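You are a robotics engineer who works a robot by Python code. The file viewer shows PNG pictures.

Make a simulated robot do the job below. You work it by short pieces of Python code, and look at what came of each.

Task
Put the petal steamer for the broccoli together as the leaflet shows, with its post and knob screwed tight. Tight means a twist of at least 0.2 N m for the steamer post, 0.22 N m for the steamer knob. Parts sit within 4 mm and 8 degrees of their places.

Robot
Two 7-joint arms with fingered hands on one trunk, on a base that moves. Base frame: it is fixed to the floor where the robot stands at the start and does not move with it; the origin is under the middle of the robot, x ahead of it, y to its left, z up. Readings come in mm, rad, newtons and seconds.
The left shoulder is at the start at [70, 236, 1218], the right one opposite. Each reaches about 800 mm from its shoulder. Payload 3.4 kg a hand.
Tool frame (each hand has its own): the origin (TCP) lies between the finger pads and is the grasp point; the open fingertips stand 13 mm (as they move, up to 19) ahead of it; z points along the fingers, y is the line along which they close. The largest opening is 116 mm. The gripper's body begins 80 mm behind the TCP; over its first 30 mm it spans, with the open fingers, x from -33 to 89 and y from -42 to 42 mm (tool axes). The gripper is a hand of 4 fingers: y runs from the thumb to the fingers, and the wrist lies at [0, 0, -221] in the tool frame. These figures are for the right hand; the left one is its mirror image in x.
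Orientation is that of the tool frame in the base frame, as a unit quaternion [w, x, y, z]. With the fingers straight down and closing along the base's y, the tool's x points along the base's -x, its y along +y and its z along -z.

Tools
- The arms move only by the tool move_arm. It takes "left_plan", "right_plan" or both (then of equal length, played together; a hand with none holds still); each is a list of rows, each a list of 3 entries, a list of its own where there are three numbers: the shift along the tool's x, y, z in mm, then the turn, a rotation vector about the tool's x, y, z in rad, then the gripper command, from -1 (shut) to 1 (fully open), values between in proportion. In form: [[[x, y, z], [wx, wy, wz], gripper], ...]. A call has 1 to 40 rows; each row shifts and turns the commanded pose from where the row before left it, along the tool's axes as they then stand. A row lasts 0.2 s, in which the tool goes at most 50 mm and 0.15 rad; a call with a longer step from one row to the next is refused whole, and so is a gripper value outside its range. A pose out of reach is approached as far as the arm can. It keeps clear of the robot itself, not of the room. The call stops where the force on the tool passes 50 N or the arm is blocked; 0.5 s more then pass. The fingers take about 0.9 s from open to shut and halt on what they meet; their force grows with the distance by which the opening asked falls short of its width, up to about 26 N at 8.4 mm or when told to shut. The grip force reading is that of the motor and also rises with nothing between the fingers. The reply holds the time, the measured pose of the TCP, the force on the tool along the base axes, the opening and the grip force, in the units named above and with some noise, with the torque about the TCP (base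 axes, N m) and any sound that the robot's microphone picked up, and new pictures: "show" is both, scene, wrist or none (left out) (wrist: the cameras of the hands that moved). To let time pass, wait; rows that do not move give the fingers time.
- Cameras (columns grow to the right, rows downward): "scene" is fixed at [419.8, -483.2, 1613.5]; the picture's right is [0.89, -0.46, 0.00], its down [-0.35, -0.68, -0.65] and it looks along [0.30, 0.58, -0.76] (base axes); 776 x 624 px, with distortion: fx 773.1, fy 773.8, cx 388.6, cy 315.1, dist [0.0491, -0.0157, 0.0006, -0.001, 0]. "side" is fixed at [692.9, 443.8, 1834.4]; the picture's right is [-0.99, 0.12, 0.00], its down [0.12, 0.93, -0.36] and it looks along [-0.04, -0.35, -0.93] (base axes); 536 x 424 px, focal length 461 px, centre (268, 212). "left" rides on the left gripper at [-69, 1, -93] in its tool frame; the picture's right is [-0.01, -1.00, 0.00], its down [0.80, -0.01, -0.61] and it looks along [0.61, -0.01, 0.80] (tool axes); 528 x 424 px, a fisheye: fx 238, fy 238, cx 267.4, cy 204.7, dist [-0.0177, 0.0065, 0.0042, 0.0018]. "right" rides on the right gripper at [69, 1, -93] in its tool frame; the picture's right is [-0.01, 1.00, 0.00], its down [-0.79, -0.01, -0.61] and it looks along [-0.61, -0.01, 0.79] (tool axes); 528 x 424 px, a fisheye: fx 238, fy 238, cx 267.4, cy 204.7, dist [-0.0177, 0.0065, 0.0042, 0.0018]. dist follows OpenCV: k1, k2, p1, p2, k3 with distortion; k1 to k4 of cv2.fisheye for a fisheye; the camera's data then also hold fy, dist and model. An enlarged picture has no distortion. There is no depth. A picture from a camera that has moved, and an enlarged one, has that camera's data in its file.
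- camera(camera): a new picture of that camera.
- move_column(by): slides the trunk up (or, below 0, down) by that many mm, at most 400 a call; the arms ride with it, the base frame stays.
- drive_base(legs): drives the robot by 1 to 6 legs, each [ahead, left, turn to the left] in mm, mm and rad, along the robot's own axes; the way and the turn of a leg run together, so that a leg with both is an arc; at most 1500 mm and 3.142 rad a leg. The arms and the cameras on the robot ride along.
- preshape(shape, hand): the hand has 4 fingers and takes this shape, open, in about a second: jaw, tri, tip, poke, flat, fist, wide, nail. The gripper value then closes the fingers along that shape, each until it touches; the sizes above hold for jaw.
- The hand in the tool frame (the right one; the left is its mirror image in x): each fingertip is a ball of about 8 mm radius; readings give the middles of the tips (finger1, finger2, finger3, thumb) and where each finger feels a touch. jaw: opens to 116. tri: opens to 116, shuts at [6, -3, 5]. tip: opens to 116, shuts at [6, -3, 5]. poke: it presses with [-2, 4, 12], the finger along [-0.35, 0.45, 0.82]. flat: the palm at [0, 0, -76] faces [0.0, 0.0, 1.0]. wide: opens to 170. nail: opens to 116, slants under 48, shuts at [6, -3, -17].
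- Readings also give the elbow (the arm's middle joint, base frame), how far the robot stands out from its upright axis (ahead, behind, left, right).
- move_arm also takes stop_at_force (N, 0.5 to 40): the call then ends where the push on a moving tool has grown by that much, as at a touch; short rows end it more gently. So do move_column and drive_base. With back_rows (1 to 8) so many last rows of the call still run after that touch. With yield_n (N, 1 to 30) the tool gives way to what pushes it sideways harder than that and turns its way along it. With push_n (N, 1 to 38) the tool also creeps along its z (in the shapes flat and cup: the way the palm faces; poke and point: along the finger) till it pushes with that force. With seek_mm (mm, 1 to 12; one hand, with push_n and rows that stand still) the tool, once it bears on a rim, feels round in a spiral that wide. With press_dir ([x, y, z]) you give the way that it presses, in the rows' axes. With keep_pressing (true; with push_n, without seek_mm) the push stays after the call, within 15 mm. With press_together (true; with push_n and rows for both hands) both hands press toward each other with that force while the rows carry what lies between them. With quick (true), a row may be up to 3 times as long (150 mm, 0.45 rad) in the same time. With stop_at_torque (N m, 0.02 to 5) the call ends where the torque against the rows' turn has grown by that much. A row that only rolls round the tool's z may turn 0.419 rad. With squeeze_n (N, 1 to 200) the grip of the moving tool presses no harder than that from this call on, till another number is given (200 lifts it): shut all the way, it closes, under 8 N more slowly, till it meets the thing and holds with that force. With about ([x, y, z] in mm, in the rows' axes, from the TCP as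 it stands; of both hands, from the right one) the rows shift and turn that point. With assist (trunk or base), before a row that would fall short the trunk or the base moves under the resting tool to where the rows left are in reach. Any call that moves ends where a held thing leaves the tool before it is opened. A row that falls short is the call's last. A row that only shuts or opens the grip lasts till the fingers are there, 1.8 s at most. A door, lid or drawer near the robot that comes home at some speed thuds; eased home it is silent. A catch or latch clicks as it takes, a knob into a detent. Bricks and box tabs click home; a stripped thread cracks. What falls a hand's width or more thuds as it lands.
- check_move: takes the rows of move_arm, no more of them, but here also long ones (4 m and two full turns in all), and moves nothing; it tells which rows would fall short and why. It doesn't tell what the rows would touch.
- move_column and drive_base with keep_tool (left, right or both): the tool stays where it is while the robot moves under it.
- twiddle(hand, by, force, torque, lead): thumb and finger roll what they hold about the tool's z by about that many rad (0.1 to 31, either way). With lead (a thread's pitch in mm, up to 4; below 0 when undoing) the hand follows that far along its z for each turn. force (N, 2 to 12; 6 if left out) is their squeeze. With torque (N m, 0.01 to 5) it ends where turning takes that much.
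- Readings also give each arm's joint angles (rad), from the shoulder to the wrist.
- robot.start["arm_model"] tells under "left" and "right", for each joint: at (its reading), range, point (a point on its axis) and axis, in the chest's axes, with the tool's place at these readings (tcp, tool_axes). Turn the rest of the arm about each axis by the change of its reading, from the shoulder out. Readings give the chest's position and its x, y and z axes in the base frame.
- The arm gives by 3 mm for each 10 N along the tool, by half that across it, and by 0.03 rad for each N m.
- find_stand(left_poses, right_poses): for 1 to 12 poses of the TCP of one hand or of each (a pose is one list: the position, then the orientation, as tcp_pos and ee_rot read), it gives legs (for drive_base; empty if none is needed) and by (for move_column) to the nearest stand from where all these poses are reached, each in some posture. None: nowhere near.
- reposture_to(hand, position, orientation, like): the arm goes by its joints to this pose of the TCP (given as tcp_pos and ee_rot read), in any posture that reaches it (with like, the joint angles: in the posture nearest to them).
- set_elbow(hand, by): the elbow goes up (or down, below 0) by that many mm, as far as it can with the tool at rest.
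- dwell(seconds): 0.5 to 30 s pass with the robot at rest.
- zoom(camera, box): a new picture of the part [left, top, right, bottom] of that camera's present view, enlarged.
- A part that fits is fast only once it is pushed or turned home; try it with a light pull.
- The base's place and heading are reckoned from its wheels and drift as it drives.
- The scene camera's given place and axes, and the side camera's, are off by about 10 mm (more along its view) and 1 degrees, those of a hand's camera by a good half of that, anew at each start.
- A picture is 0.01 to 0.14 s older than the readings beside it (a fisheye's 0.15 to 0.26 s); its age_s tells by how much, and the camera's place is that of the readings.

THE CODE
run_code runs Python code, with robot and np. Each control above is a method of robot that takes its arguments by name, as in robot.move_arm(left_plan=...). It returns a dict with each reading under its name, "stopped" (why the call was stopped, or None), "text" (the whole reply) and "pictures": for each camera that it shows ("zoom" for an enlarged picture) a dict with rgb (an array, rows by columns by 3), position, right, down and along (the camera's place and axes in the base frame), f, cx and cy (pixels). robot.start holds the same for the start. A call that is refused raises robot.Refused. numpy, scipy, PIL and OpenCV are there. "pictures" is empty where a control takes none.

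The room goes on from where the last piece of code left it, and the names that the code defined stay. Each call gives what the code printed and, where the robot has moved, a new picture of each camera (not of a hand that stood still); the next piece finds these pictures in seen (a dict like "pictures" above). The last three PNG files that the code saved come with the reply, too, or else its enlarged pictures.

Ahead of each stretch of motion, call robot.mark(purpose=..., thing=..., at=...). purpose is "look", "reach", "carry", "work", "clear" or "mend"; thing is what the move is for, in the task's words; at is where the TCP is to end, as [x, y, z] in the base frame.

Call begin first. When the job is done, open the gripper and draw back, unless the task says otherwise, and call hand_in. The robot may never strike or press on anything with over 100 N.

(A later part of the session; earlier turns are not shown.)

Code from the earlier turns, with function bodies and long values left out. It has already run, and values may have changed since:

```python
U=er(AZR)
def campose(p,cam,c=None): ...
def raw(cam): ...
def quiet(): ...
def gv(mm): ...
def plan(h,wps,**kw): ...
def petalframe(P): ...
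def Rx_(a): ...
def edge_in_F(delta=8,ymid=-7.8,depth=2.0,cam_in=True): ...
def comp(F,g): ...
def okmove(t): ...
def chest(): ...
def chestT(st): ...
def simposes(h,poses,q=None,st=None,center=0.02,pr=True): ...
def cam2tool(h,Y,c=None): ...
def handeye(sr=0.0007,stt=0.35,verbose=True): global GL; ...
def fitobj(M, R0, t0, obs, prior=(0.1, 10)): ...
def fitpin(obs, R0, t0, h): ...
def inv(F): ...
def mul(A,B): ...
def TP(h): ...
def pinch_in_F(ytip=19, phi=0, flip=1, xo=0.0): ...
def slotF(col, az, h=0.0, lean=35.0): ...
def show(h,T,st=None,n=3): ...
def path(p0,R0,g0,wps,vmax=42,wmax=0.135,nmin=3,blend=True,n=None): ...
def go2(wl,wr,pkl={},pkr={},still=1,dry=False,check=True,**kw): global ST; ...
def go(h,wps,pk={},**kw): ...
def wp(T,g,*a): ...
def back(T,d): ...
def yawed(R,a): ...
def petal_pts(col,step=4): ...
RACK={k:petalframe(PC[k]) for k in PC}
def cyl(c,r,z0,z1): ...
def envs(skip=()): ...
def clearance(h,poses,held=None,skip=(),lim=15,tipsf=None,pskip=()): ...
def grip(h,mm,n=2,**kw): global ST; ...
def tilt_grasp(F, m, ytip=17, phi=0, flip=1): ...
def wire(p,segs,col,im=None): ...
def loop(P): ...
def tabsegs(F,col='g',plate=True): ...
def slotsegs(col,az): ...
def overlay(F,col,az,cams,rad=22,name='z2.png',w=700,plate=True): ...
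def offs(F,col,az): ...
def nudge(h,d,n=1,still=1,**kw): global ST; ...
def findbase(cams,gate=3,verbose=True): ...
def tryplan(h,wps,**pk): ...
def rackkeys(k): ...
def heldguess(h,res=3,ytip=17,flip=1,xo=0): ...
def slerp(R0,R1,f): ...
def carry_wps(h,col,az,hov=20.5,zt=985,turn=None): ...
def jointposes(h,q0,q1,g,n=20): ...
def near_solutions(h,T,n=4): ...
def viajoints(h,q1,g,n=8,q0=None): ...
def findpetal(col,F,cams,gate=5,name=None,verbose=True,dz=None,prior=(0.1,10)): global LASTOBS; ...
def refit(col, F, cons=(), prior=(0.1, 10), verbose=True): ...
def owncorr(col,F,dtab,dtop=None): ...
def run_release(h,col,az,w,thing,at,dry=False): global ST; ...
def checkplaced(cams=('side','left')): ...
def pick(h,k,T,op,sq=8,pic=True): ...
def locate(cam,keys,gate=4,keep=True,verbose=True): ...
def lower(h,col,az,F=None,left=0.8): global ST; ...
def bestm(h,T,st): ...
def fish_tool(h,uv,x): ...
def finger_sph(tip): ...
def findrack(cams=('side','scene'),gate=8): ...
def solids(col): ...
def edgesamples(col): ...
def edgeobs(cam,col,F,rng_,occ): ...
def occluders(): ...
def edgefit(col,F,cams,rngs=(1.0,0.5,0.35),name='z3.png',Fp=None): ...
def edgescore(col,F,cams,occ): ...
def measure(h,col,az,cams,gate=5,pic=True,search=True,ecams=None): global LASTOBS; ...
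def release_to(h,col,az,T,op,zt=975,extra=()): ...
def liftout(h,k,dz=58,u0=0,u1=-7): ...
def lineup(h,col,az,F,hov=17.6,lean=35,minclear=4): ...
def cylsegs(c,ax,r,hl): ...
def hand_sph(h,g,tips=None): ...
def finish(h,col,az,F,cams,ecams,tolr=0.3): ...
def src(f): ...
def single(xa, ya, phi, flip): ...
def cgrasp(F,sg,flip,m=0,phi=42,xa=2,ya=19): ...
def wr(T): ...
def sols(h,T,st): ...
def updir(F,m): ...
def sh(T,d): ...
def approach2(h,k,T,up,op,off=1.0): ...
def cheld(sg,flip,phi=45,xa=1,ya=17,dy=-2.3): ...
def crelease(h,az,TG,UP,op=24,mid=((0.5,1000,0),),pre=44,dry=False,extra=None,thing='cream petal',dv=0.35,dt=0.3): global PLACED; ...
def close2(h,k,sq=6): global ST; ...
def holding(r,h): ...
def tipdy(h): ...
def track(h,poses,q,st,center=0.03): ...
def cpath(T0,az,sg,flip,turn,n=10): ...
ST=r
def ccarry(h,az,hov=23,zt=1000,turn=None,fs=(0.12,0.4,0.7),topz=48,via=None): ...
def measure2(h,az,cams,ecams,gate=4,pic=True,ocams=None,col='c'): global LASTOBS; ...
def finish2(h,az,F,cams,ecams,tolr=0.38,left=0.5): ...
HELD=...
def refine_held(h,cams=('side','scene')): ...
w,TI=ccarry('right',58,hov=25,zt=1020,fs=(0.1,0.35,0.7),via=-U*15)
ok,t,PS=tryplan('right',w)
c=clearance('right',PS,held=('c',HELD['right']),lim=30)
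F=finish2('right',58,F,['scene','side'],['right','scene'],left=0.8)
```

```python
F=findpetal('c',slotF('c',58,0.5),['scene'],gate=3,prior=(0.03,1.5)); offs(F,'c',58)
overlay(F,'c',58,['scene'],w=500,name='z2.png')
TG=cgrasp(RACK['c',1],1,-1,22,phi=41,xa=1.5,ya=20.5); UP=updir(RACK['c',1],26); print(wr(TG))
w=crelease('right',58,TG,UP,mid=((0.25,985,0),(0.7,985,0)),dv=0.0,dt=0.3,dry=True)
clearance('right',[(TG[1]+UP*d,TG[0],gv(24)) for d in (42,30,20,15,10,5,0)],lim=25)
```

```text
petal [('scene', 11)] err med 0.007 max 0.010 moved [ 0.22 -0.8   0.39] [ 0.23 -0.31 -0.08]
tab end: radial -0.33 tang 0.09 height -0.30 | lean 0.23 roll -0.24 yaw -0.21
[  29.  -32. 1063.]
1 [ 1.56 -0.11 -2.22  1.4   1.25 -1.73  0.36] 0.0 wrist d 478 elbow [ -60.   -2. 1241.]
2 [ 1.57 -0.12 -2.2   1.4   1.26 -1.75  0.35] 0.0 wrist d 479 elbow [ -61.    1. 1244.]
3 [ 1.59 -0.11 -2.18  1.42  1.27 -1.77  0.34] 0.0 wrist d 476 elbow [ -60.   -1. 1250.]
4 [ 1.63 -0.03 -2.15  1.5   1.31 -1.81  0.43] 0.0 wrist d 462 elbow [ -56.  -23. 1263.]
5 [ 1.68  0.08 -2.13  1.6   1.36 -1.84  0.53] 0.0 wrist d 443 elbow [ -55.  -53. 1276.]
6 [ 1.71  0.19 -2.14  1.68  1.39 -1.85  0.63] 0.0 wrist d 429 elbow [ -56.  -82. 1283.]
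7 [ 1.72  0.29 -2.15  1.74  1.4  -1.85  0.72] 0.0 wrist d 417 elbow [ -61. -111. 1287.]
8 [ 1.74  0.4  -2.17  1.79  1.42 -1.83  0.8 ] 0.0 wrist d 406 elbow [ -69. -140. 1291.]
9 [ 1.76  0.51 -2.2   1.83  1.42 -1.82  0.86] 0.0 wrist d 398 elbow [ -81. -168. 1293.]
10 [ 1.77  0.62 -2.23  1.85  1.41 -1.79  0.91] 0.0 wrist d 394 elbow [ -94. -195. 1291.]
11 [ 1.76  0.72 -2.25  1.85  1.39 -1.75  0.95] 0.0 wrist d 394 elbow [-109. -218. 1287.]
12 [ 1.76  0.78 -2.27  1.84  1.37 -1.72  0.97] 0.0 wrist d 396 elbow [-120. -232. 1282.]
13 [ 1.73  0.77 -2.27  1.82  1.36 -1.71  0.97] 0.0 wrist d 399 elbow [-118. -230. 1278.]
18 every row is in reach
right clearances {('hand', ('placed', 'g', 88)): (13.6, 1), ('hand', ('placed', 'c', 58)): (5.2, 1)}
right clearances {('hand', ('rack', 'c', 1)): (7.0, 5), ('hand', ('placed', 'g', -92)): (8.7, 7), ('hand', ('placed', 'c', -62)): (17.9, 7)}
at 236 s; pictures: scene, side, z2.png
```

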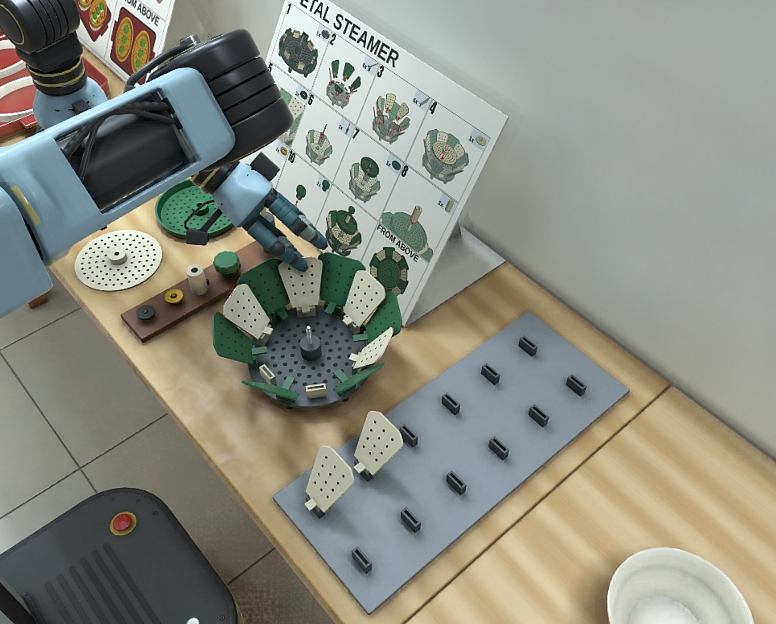

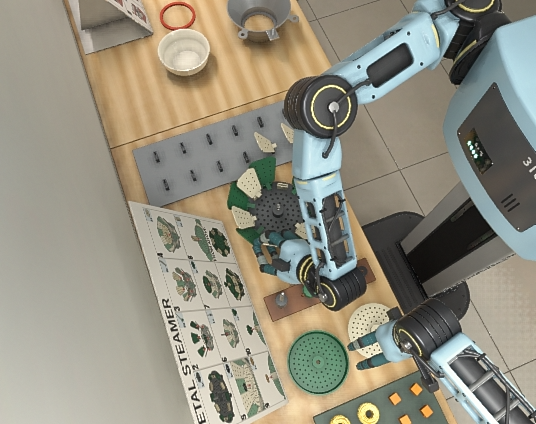

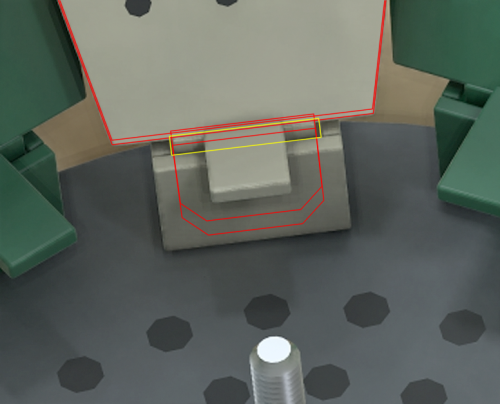

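```python
r=crelease('right',58,TG,UP,mid=((0.25,985,0),(0.7,985,0)),dv=0.0,dt=0.3)
if r:
    checkplaced(('side','scene'))
    findrack()
    TG=cgrasp(RACK['c',1],1,-1,22,phi=41,xa=1.5,ya=20.5)
    e=approach2('right',('c',1),TG,UP,24,off=-0.5)
    R_,p_=TP('right'); FR=RACK['c',1]
    for t in ST['right_fingertips']: print((FR[0].T@(R_@np.array(t)+p_-FR[1])).round(1))
quiet()
```

```text
18 every row is in reach
right clearances {('hand', ('placed', 'g', 88)): (13.6, 1), ('hand', ('placed', 'c', 58)): (5.2, 1)}
t 241.9 stop None pos [643.9, -99.4, 944.8] F [0.2, -0.2, 0.5] T [-0.02, 0.01, -0.03] open 24.4 grip 0.0 q [1.749, 0.773, -2.272, 1.843, 1.374, -1.723, 0.984]
base moved [0.   0.03 0.02] [('side', 44), ('scene', 28)] med 0.032 now [  0.96  -1.08 841.71]
g 148 [('side', 9), ('scene', 8)] tab end: radial -0.24 tang 0.32 height -0.35 | lean 1.91 roll 0.08 yaw 0.06
g -152 [('side', 12)] tab end: radial -0.37 tang -0.43 height -0.06 | lean 1.86 roll -0.07 yaw -0.13
g -92 [('side', 4)] tab end: radial 0.06 tang -0.20 height -0.76 | lean 1.41 roll -0.89 yaw -0.68
g 88 [('side', 12)] tab end: radial 0.15 tang -0.52 height 0.90 | lean 1.91 roll -0.05 yaw -0.03
g 28 [('side', 12)] tab end: radial 0.18 tang 0.31 height 1.68 | lean 1.83 roll -0.34 yaw -0.05
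g -32 [('side', 10)] tab end: radial -0.42 tang 0.30 height 0.22 | lean 1.78 roll -0.08 yaw -0.03
c -2 [('side', 12)] tab end: radial -0.41 tang 0.28 height -0.29 | lean 1.84 roll -0.11 yaw -0.03
c -62 [('side', 12)] tab end: radial -0.42 tang -0.25 height -0.18 | lean 1.80 roll 0.26 yaw -0.05
c 118 [('side', 12)] tab end: radial -0.19 tang -0.42 height 0.01 | lean 1.92 roll -0.02 yaw -0.02
c 58 [('side', 12)] tab end: radial -0.32 tang 0.17 height -0.35 | lean 1.92 roll -0.07 yaw -0.02
rack from start: du -19.1 dv 2.0 yaw -0.35 [(('c', 0), 'side', 12), (('c', 0), 'scene', 12), (('c', 1), 'scene', 12)] med 0.036
no fix need at least one array to concatenate
right clearances {('hand', ('rack', 'c', 1)): (8.1, 3), ('hand', ('placed', 'g', -92)): (8.7, 4)}
t 243.4 stop None pos [634.8, -99.9, 900.4] F [-0.4, -0.5, 0.2] T [-0.01, -0.04, 0.01] open 24.4 grip 0.1 q [1.614, 0.75, -2.255, 1.792, 1.302, -1.665, 1.028]
no fix need at least one array to concatenate
[ 3.5 25.8 19.5]
[-25.8  49.5   9.9]
[-25.2  34.5 -26.8]
[  2.4  10.8 -16.7]
at 243 s; pictures: scene, right, side
```

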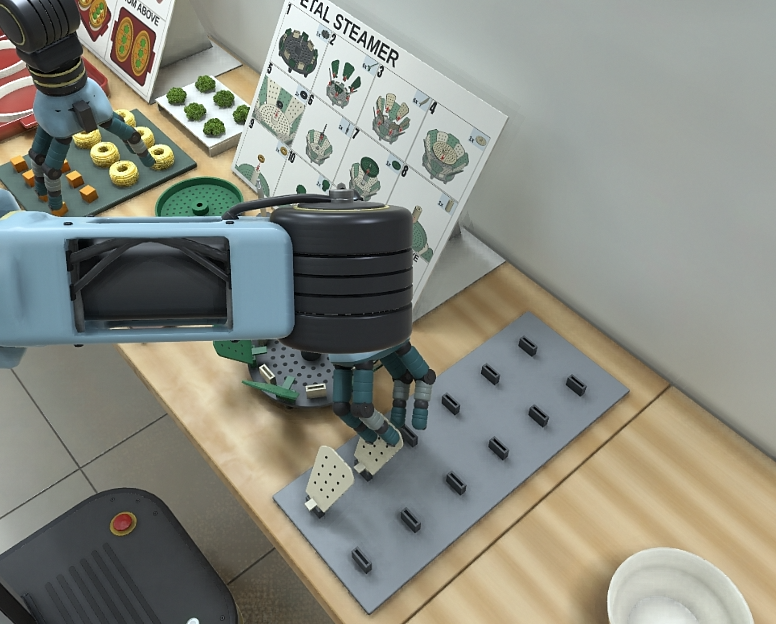

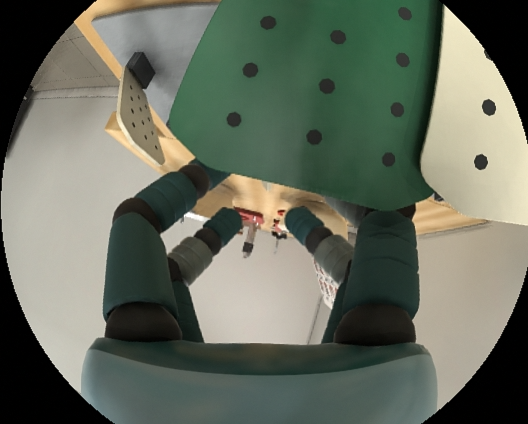

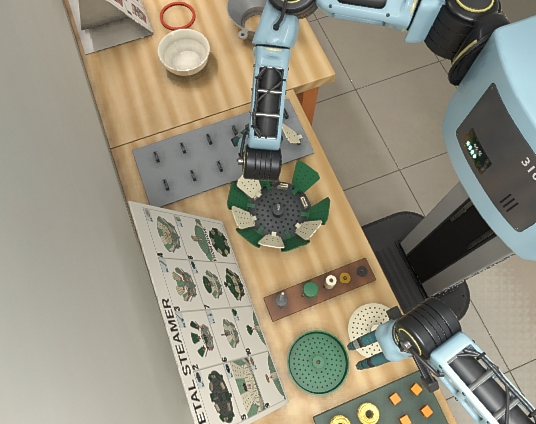

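```python
r=close2('right',('c',1))
if holding(r,'right'):
    r=liftout('right',('c',1),dz=50,u0=0,u1=-4); print(holding(r,'right'))
    HELD={'right':cheld(1,-1,phi=41,xa=2,ya=19,dy=tipdy('right'))}
    raw('side'); raw('scene'); refine_held('right')
    w,TI=ccarry('right',-122,hov=25,zt=1012,fs=(0.1,0.3,0.5,0.75))
    ok,t,PS=tryplan('right',w); print(ok,t); clearance('right',PS,held=('c',HELD['right']),lim=30); simposes('right',PS)
    print([wr((R,p)).tolist() for p,R,g in PS])
quiet()
```

```text
pinch at [ 2.9 18.3  1.4] shift 0.01
t 245.8 stop None pos [634.5, -100.0, 900.6] F [-1.7, -0.4, 0.3] T [-0.02, 0.08, 0.0] open 0.2 grip 5.9 q [1.614, 0.75, -2.255, 1.792, 1.304, -1.665, 1.025]
[[18.6, 7.9, 5.1], [-18.1, 6.1, 3.6], [-19.5, -6.5, 4.1], [19.1, -7.5, 5.2]] [[16.5, 3.2, 2.0], None, None, [20.3, -2.3, 6.2]] [-0.29, -0.25, 0.16]
t 247.9 stop None pos [630.5, -103.3, 951.9] F [-0.7, 0.6, 0.1] T [0.01, -0.04, -0.03] open 0.2 grip 5.7 q [1.73, 0.841, -2.22, 1.918, 1.337, -1.772, 1.005]
[[18.6, 7.9, 5.1], [-18.1, 6.1, 3.6], [-19.5, -6.5, 4.1], [19.2, -6.4, 4.6]] [[18.0, 1.4, 3.5], None, None, [19.2, -0.7, 5.6]]
True
petal [('scene', 8)] err med 0.002 max 0.004 moved [-0.42  0.11 -1.93] [ 3.83 -0.03 -0.08]
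depth 1.23 0.55
pinch in the petal [ 1.9 19.9  0.6]
True every row is in reach
right clearances {('petal', ('rack', 'c', 0)): (27.8, 1), ('petal', ('placed', 'g', -92)): (14.1, 21), ('petal', ('placed', 'g', -152)): (14.1, 21), ('petal', 'slots'): (7.6, 21), ('hand', ('placed', 'g', -152)): (25.1, 21), ('hand', ('placed', 'g', -92)): (19.9, 21)}
1 [ 1.74  0.83 -2.19  1.88  1.4  -1.8   1.01] 0.0 wrist d 387 elbow [-129. -245. 1275.]
2 [ 1.75  0.83 -2.16  1.84  1.49 -1.85  1.05] 0.0 wrist d 396 elbow [-129. -244. 1279.]
3 [ 1.76  0.83 -2.13  1.78  1.59 -1.89  1.1 ] 0.0 wrist d 409 elbow [-128. -242. 1281.]
4 [ 1.75  0.82 -2.11  1.72  1.68 -1.92  1.16] 0.0 wrist d 421 elbow [-126. -241. 1281.]
5 [ 1.75  0.82 -2.09  1.66  1.77 -1.94  1.22] 0.0 wrist d 432 elbow [-126. -240. 1280.]
6 [ 1.74  0.82 -2.07  1.61  1.85 -1.95  1.29] 0.0 wrist d 442 elbow [-126. -241. 1279.]
7 [ 1.73  0.83 -2.06  1.56  1.92 -1.95  1.35] 0.0 wrist d 450 elbow [-128. -243. 1276.]
8 [ 1.72  0.85 -2.05  1.53  1.99 -1.94  1.42] 0.0 wrist d 457 elbow [-131. -247. 1273.]
9 [ 1.7   0.88 -2.04  1.5   2.06 -1.92  1.49] 0.0 wrist d 461 elbow [-136. -252. 1271.]
10 [ 1.7   0.91 -2.03  1.5   2.12 -1.89  1.57] 0.0 wrist d 462 elbow [-143. -259. 1268.]
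11 [ 1.69  0.96 -2.02  1.5   2.18 -1.85  1.64] 0.0 wrist d 462 elbow [-152. -267. 1266.]
12 [ 1.68  1.01 -2.01  1.52  2.23 -1.81  1.72] 0.0 wrist d 459 elbow [-163. -276. 1264.]
13 [ 1.67  1.07 -2.01  1.55  2.28 -1.76  1.79] 0.0 wrist d 454 elbow [-176. -285. 1261.]
14 [ 1.66  1.13 -2.    1.59  2.31 -1.68  1.86] 0.0 wrist d 446 elbow [-190. -295. 1258.]
15 [ 1.64  1.2  -1.99  1.64  2.34 -1.6   1.92] 0.0 wrist d 437 elbow [-207. -304. 1255.]
16 [ 1.63  1.28 -1.99  1.69  2.36 -1.51  1.98] 0.0 wrist d 426 elbow [-225. -312. 1252.]
17 [ 1.61  1.35 -1.99  1.75  2.38 -1.41  2.04] 0.0 wrist d 414 elbow [-244. -319. 1249.]
18 [ 1.57  1.36 -2.    1.76  2.38 -1.35  2.03] 0.0 wrist d 412 elbow [-248. -321. 1246.]
19 [ 1.53  1.34 -2.    1.73  2.38 -1.32  2.  ] 0.0 wrist d 418 elbow [-242. -318. 1242.]
20 [ 1.5   1.32 -2.01  1.71  2.39 -1.3   1.97] 0.0 wrist d 423 elbow [-237. -316. 1239.]
21 [ 1.48  1.3  -2.    1.69  2.39 -1.29  1.96] 0.0 wrist d 426 elbow [-235. -315. 1237.]
[[32.0, -34.0, 1126.0], [47.0, -36.0, 1142.0], [64.0, -42.0, 1154.0], [79.0, -50.0, 1161.0], [91.0, -60.0, 1166.0], [102.0, -72.0, 1169.0], [110.0, -86.0, 1169.0], [115.0, -102.0, 1168.0], [117.0, -118.0, 1166.0], [115.0, -135.0, 1165.0], [111.0, -152.0, 1164.0], [104.0, -168.0, 1163.0], [94.0, -184.0, 1161.0], [80.0, -199.0, 1156.0], [64.0, -212.0, 1150.0], [45.0, -223.0, 1143.0], [25.0, -232.0, 1135.0], [16.0, -234.0, 1121.0], [16.0, -233.0, 1105.0], [17.0, -233.0, 1092.0], [17.0, -233.0, 1085.0]]
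at 248 s; pictures: scene, right, side
```

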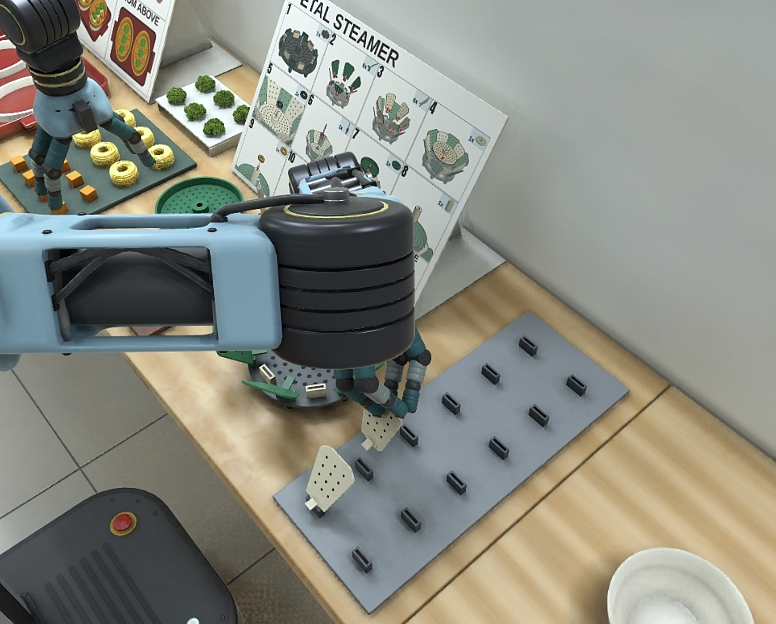

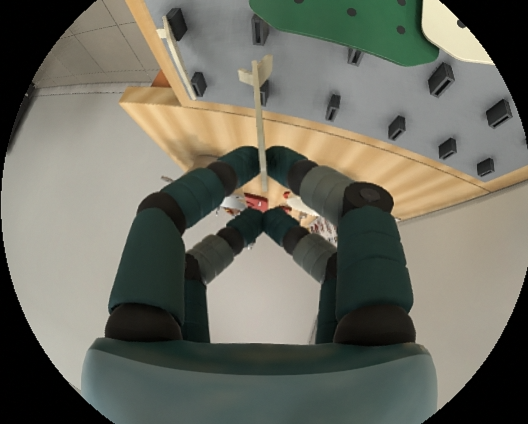

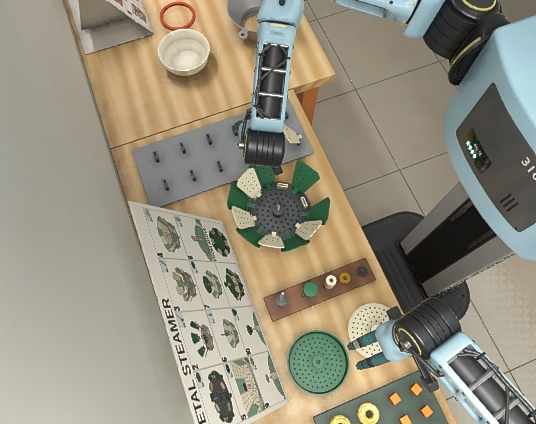

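```python
def measure2(h,az,cams,ecams,gate=4,pic=True,ocams=None,col='c'):
    global LASTOBS
    o='left' if h=='right' else 'right'
    raw('side'); raw('scene'); findbase(['side','scene'])
    for c in (h,o):
        if c==h or c in cams or c in ecams:
            try: locate(c,['b'],4,keep=False,verbose=False)
            except Exception: print('no fix',c); cams=[x for x in cams if x!=c]; ecams=[x for x in ecams if x!=c]
    Fp=mul(TP(h),HELD[h]); print('by hand camera:',end=' '); offs(Fp,col,az)
    F=findpetal(col,Fp,cams,gate=gate)
    if F is None: LASTOBS=[]; F=Fp
    if len(LASTOBS)==1:
        p0=LASTOBS[0][0]; d=F[1]-campose(p0,p0['cam'])[1]; d/=np.linalg.norm(d); c=np.array([0,19,1.4]); n=Fp[0][:,2]
        s=((Fp[1]+Fp[0]@c)-(F[1]+F[0]@c))@n/(d@n); print('depth shift %.2f (cos %.2f)'%(s,d@n)); F=(F[0],F[1]+d*np.clip(s,-5,5))
    if ecams: F=edgefit(col,F,ecams,(1.0,0.6,0.4,0.35),name=None)
    offs(F,col,az)
    if pic and (ocams or ecams): overlay(F,col,az,ocams or ecams,w=500,name='z2.png')
    return F
robot.mark(purpose="carry", thing="cream petal", at=[float(x) for x in TI[1]])
r=go('right',w,still=4,squeeze_n=14)
print(holding(r,'right'),r['right_fingertips'],r.get('right_touch'))
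F=measure2('right',-122,['scene','side'],['right','side'],gate=4,ocams=['right','side','scene'])
```

```text
t 252.9 stop None pos [568.1, -20.1, 942.7] F [0.2, -0.6, 0.4] T [-0.01, 0.0, 0.01] open 0.2 grip 13.8 q [1.529, 1.312, -2.061, 1.721, 2.391, -1.269, 1.967]
True [[18.1, 7.5, 5.1], [-18.7, 5.2, 3.0], [-19.1, -5.1, 2.8], [19.0, -5.2, 3.8]] [[18.4, 1.7, 5.0], None, None, [19.3, -0.1, 4.0]]
base moved [-0.    0.02 -0.01] [('side', 45), ('scene', 7)] med 0.023 now [  0.96  -1.06 841.71]
by hand camera: tab end: radial 0.57 tang -1.90 height 24.85 | lean -0.36 roll -0.07 yaw -0.24
petal [('side', 9)] err med 0.006 max 0.010 moved [0.06 1.29 0.77] [-2.34 -2.58  0.66]
depth shift 0.01 (cos 0.87)
edges 116 med 0.07, 3 over 0.25 holes med 0.011
tab end: radial 3.92 tang -1.85 height 24.42 | lean -2.68 roll -1.05 yaw -2.87
at 253 s; pictures: scene, right, side, z2.png
```

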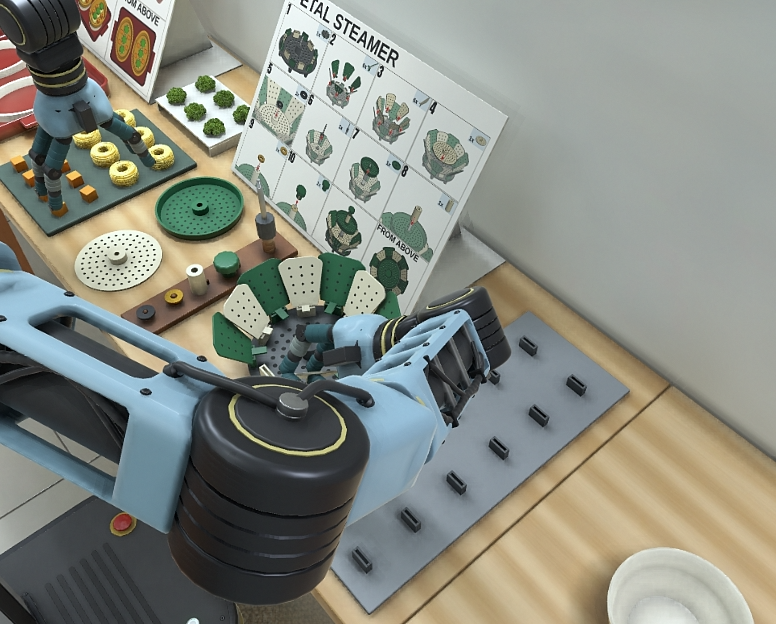

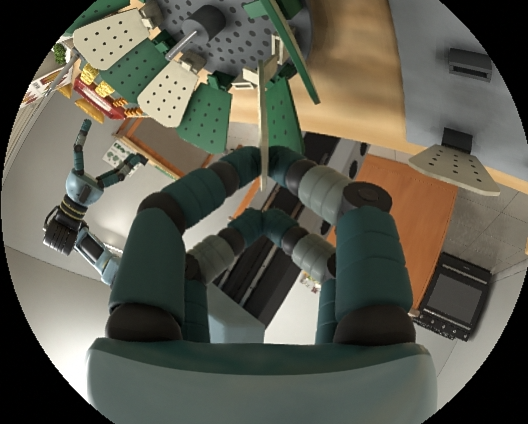

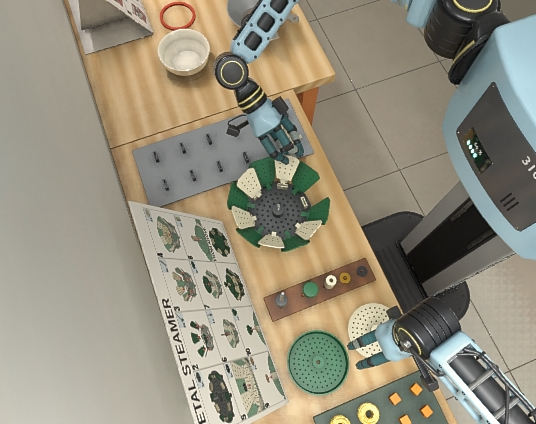

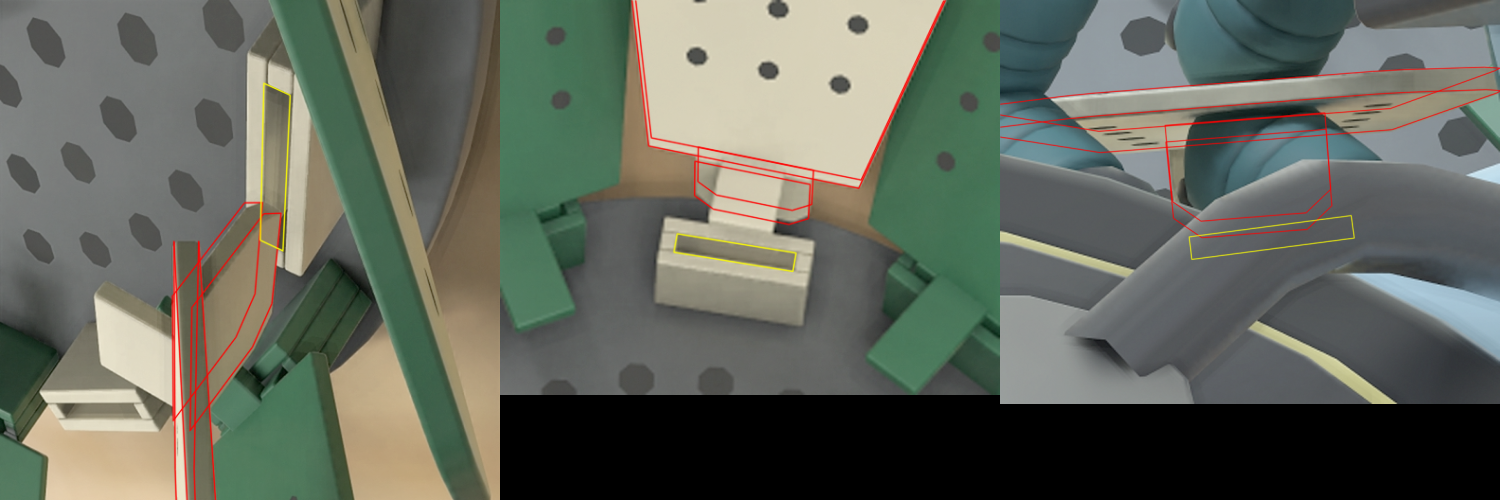

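```python
r=lineup('right','c',-122,F,hov=17.8,minclear=3)
F=measure2('right',-122,['scene','side'],['right','side'],gate=2.5,ocams=['right','side'])
```

```text
right clearances {('hand', ('placed', 'g', -92)): (4.8, 2), ('hand', ('placed', 'g', -152)): (6.2, 2)}
t 254.4 stop None pos [569.8, -21.1, 935.0] F [-0.3, 0.5, 0.6] T [0.02, -0.02, -0.03] open 0.2 grip 13.4 q [1.496, 1.285, -2.056, 1.681, 2.407, -1.269, 1.861]
base moved [ 0.   -0.01 -0.01] [('side', 44), ('scene', 12)] med 0.023 now [  0.96  -1.06 841.71]
by hand camera: tab end: radial 0.17 tang 0.00 height 17.40 | lean 0.23 roll 0.12 yaw 0.17
petal [('side', 9)] err med 0.004 max 0.008 moved [-0.41  0.36 -0.41] [ 0.83  1.08 -0.68]
depth shift 0.15 (cos 0.88)
edges 116 med 0.08, 0 over 0.25 holes med 0.014
tab end: radial -0.72 tang -0.83 height 18.02 | lean 1.10 roll 0.05 yaw 1.23
at 254 s; pictures: scene, right, side, z2.png
```

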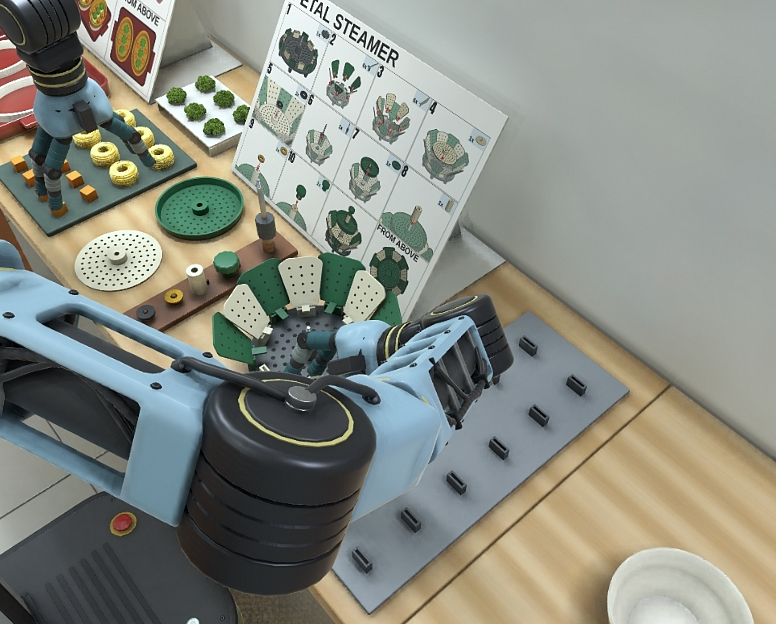

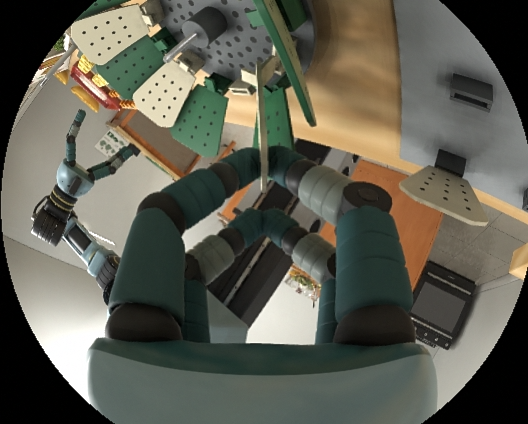

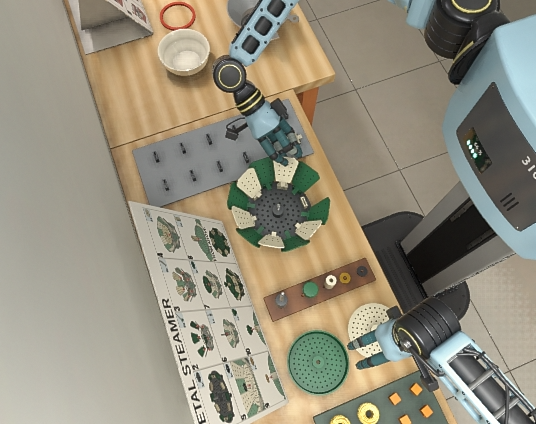

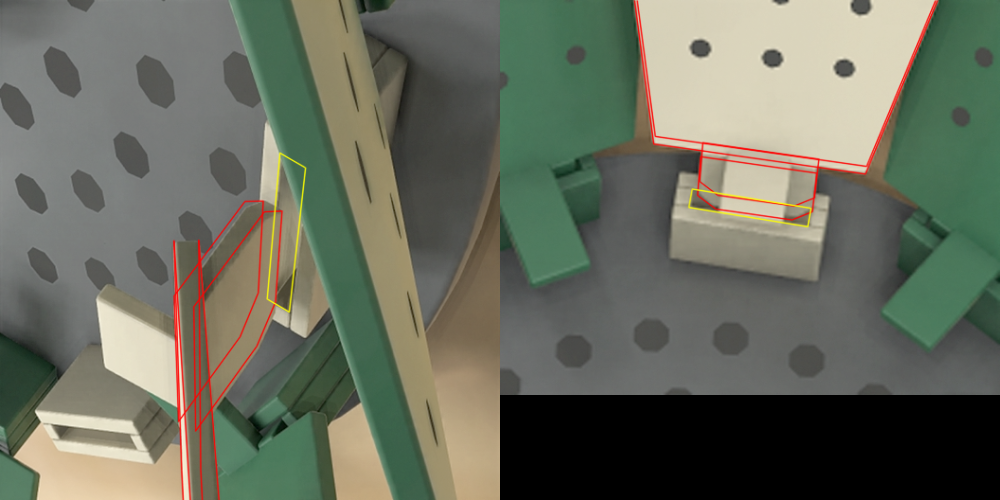

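```python
F=finish2('right',-122,F,['scene','side'],['right','side'],left=0.8)
```

```text
t 255.7 stop None pos [570.9, -22.1, 934.2] F [0.4, -1.2, 0.4] T [0.02, -0.02, -0.03] open 0.2 grip 13.9 q [1.494, 1.283, -2.054, 1.674, 2.409, -1.272, 1.857]
base moved [ 0.   -0.    0.01] [('side', 44), ('scene', 15)] med 0.029 now [  0.96  -1.06 841.71]
by hand camera: tab end: radial -0.11 tang 0.37 height 17.66 | lean 1.09 roll 0.07 yaw 1.19
petal [('side', 9)] err med 0.006 max 0.007 moved [0.16 0.23 0.01] [-0.03  0.23 -0.04]
depth shift -0.01 (cos 0.88)
edges 116 med 0.08, 1 over 0.25 holes med 0.013
tab end: radial -0.11 tang 0.48 height 17.76 | lean 1.14 roll 0.05 yaw 1.25
tab end: radial -0.11 tang 0.48 height 17.76 | lean 1.14 roll 0.05 yaw 1.25
t 258.3 stop None pos [568.9, -22.2, 917.3] F [-0.1, 0.5, 0.0] T [0.03, 0.01, 0.03] open 0.2 grip 14.1 q [1.45, 1.251, -2.056, 1.634, 2.421, -1.246, 1.817]
mean force [-0.15, 0.14, -0.04]
base moved [ 0.   -0.01 -0.01] [('side', 44), ('scene', 21)] med 0.031 now [  0.96  -1.07 841.71]
by hand camera: tab end: radial 0.01 tang 0.50 height 0.59 | lean 1.55 roll -0.18 yaw 0.98
petal [('side', 9)] err med 0.007 max 0.009 moved [ 0.16  0.03 -1.22] [-0.88 -0.6  -0.62]
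depth shift 1.71 (cos 0.88)
edges 88 med 0.08, 3 over 0.25 holes med 0.021
tab end: radial -0.31 tang -0.11 height 0.08 | lean 1.32 roll -1.32 yaw 0.56
at 258 s; pictures: scene, right, side, z2.png
```

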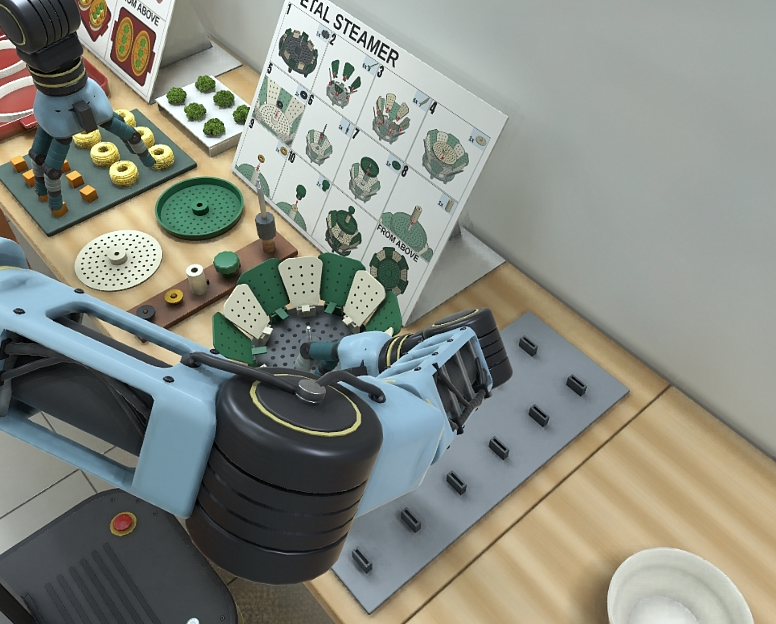

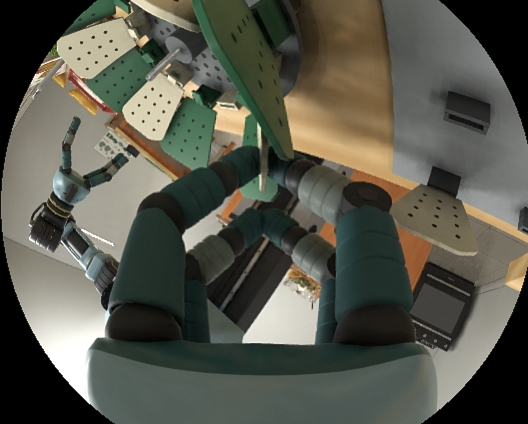

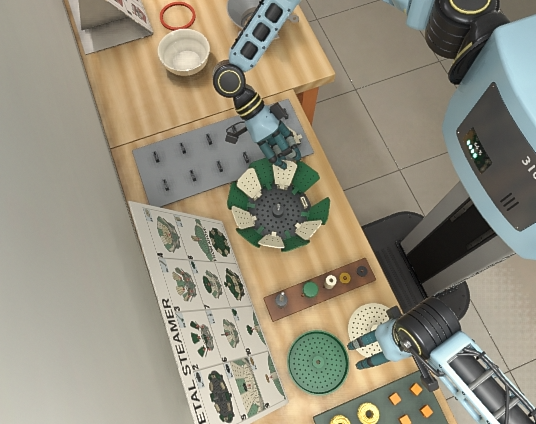

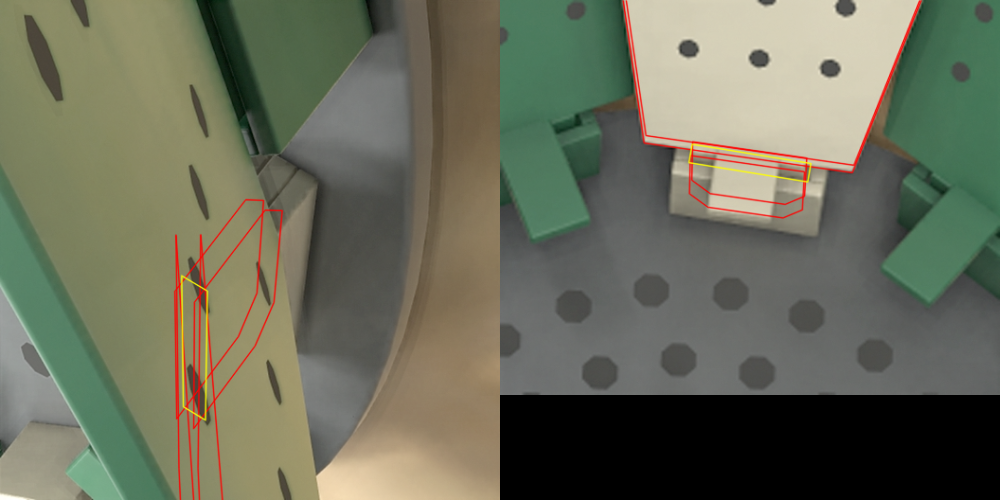

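```python
TG=cgrasp(RACK['c',0],-1,-1,8,phi=44,xa=0.5,ya=20.5); UP=updir(RACK['c',0],14); print(wr(TG))
w=crelease('right',-122,TG,UP,mid=((0.3,975,0),(0.7,975,0)),dv=0.0,dt=0.3,dry=True)
clearance('right',[(TG[1]+UP*d,TG[0],gv(24)) for d in (42,30,20,15,10,5,0)],lim=25)
r=crelease('right',-122,TG,UP,mid=((0.3,975,0),(0.7,975,0)),dv=0.0,dt=0.3)
if r:
    checkplaced(('side','scene'))
quiet()
```

```text
[  -3. -309. 1041.]
1 [ 1.45  1.27 -2.04  1.62  2.42 -1.27  1.81] 0.0 wrist d 439 elbow [-226. -312. 1233.]
2 [ 1.46  1.29 -2.03  1.64  2.41 -1.3   1.82] 0.0 wrist d 437 elbow [-232. -315. 1235.]
3 [ 1.47  1.33 -2.01  1.65  2.4  -1.33  1.83] 0.0 wrist d 435 elbow [-240. -317. 1238.]
4 [ 1.48  1.35 -1.99  1.66  2.39 -1.36  1.72] 0.0 wrist d 433 elbow [-245. -319. 1239.]
5 [ 1.48  1.37 -1.96  1.66  2.39 -1.39  1.6 ] 0.0 wrist d 432 elbow [-250. -321. 1241.]
6 [ 1.48  1.39 -1.93  1.67  2.38 -1.41  1.48] 0.0 wrist d 430 elbow [-255. -322. 1242.]
7 [ 1.48  1.4  -1.91  1.67  2.38 -1.43  1.36] 0.0 wrist d 430 elbow [-258. -323. 1243.]
8 [ 1.47  1.41 -1.9   1.66  2.38 -1.44  1.22] 0.0 wrist d 432 elbow [-259. -324. 1242.]
9 [ 1.46  1.41 -1.88  1.65  2.38 -1.45  1.08] 0.0 wrist d 434 elbow [-260. -324. 1242.]
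10 [ 1.44  1.41 -1.87  1.64  2.38 -1.46  0.94] 0.0 wrist d 436 elbow [-261. -324. 1242.]
11 [ 1.43  1.41 -1.86  1.63  2.38 -1.47  0.8 ] 0.0 wrist d 439 elbow [-262. -324. 1241.]
12 [ 1.42  1.41 -1.85  1.61  2.38 -1.48  0.66] 0.0 wrist d 442 elbow [-262. -324. 1240.]
13 [ 1.4   1.41 -1.84  1.59  2.38 -1.48  0.51] 0.0 wrist d 446 elbow [-260. -324. 1239.]
14 [ 1.37  1.4  -1.83  1.56  2.38 -1.48  0.36] 0.0 wrist d 450 elbow [-259. -323. 1237.]
15 [ 1.35  1.39 -1.83  1.54  2.38 -1.48  0.2 ] 0.0 wrist d 455 elbow [-257. -323. 1235.]
16 [ 1.33  1.38 -1.82  1.52  2.39 -1.48  0.11] 0.0 wrist d 459 elbow [-254. -322. 1233.]
17 [ 1.31  1.36 -1.83  1.5   2.39 -1.47  0.09] 0.0 wrist d 462 elbow [-251. -320. 1230.]
22 every row is in reach
right clearances {('hand', ('placed', 'g', -92)): (9.4, 1), ('hand', ('placed', 'c', -122)): (5.8, 1)}
right clearances {('hand', ('rack', 'c', 0)): (8.7, 5)}
22 every row is in reach
right clearances {('hand', ('placed', 'g', -92)): (9.4, 1), ('hand', ('placed', 'c', -122)): (5.8, 1)}
t 263.6 stop None pos [585.9, -90.4, 943.3] F [-0.6, -0.2, 0.0] T [-0.02, -0.02, 0.01] open 24.3 grip 0.1 q [1.443, 1.372, -1.967, 1.525, 2.403, -1.449, 0.086]
base moved [-0.   -0.03  0.01] [('side', 45), ('scene', 43)] med 0.036 now [  0.95  -1.1  841.71]
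g 148 [('side', 10), ('scene', 10)] tab end: radial -0.23 tang 0.33 height -0.36 | lean 1.88 roll 0.06 yaw -0.01
g -152 [('side', 12)] tab end: radial -0.40 tang -0.44 height -0.00 | lean 1.85 roll -0.07 yaw -0.12
g -92 [('side', 12)] tab end: radial -0.66 tang 0.39 height 0.58 | lean 1.70 roll -0.06 yaw -0.05
g 88 [('side', 12), ('scene', 12)] tab end: radial -0.21 tang -0.38 height -0.37 | lean 1.93 roll 0.00 yaw 0.02
g 28 [('side', 12), ('scene', 12)] tab end: radial -0.24 tang -0.18 height -0.33 | lean 1.88 roll -0.26 yaw -0.11
g -32 [('side', 10), ('scene', 9)] tab end: radial -0.39 tang 0.15 height -0.26 | lean 1.88 roll -0.13 yaw -0.16
c -2 [('side', 12), ('scene', 12)] tab end: radial -0.36 tang 0.30 height -0.32 | lean 1.88 roll -0.06 yaw -0.02
c -62 [('side', 12), ('scene', 12)] tab end: radial -0.37 tang -0.22 height -0.28 | lean 1.82 roll 0.19 yaw -0.01
c 118 [('side', 12), ('scene', 12)] tab end: radial -0.29 tang -0.33 height -0.35 | lean 1.91 roll 0.01 yaw -0.01
c 58 [('side', 12), ('scene', 12)] tab end: radial -0.30 tang 0.18 height -0.32 | lean 1.93 roll -0.03 yaw -0.03
c -122 [('side', 12)] tab end: radial -0.36 tang 0.17 height -0.23 | lean 1.85 roll -0.34 yaw -0.07
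at 264 s; pictures: scene, right, side
```

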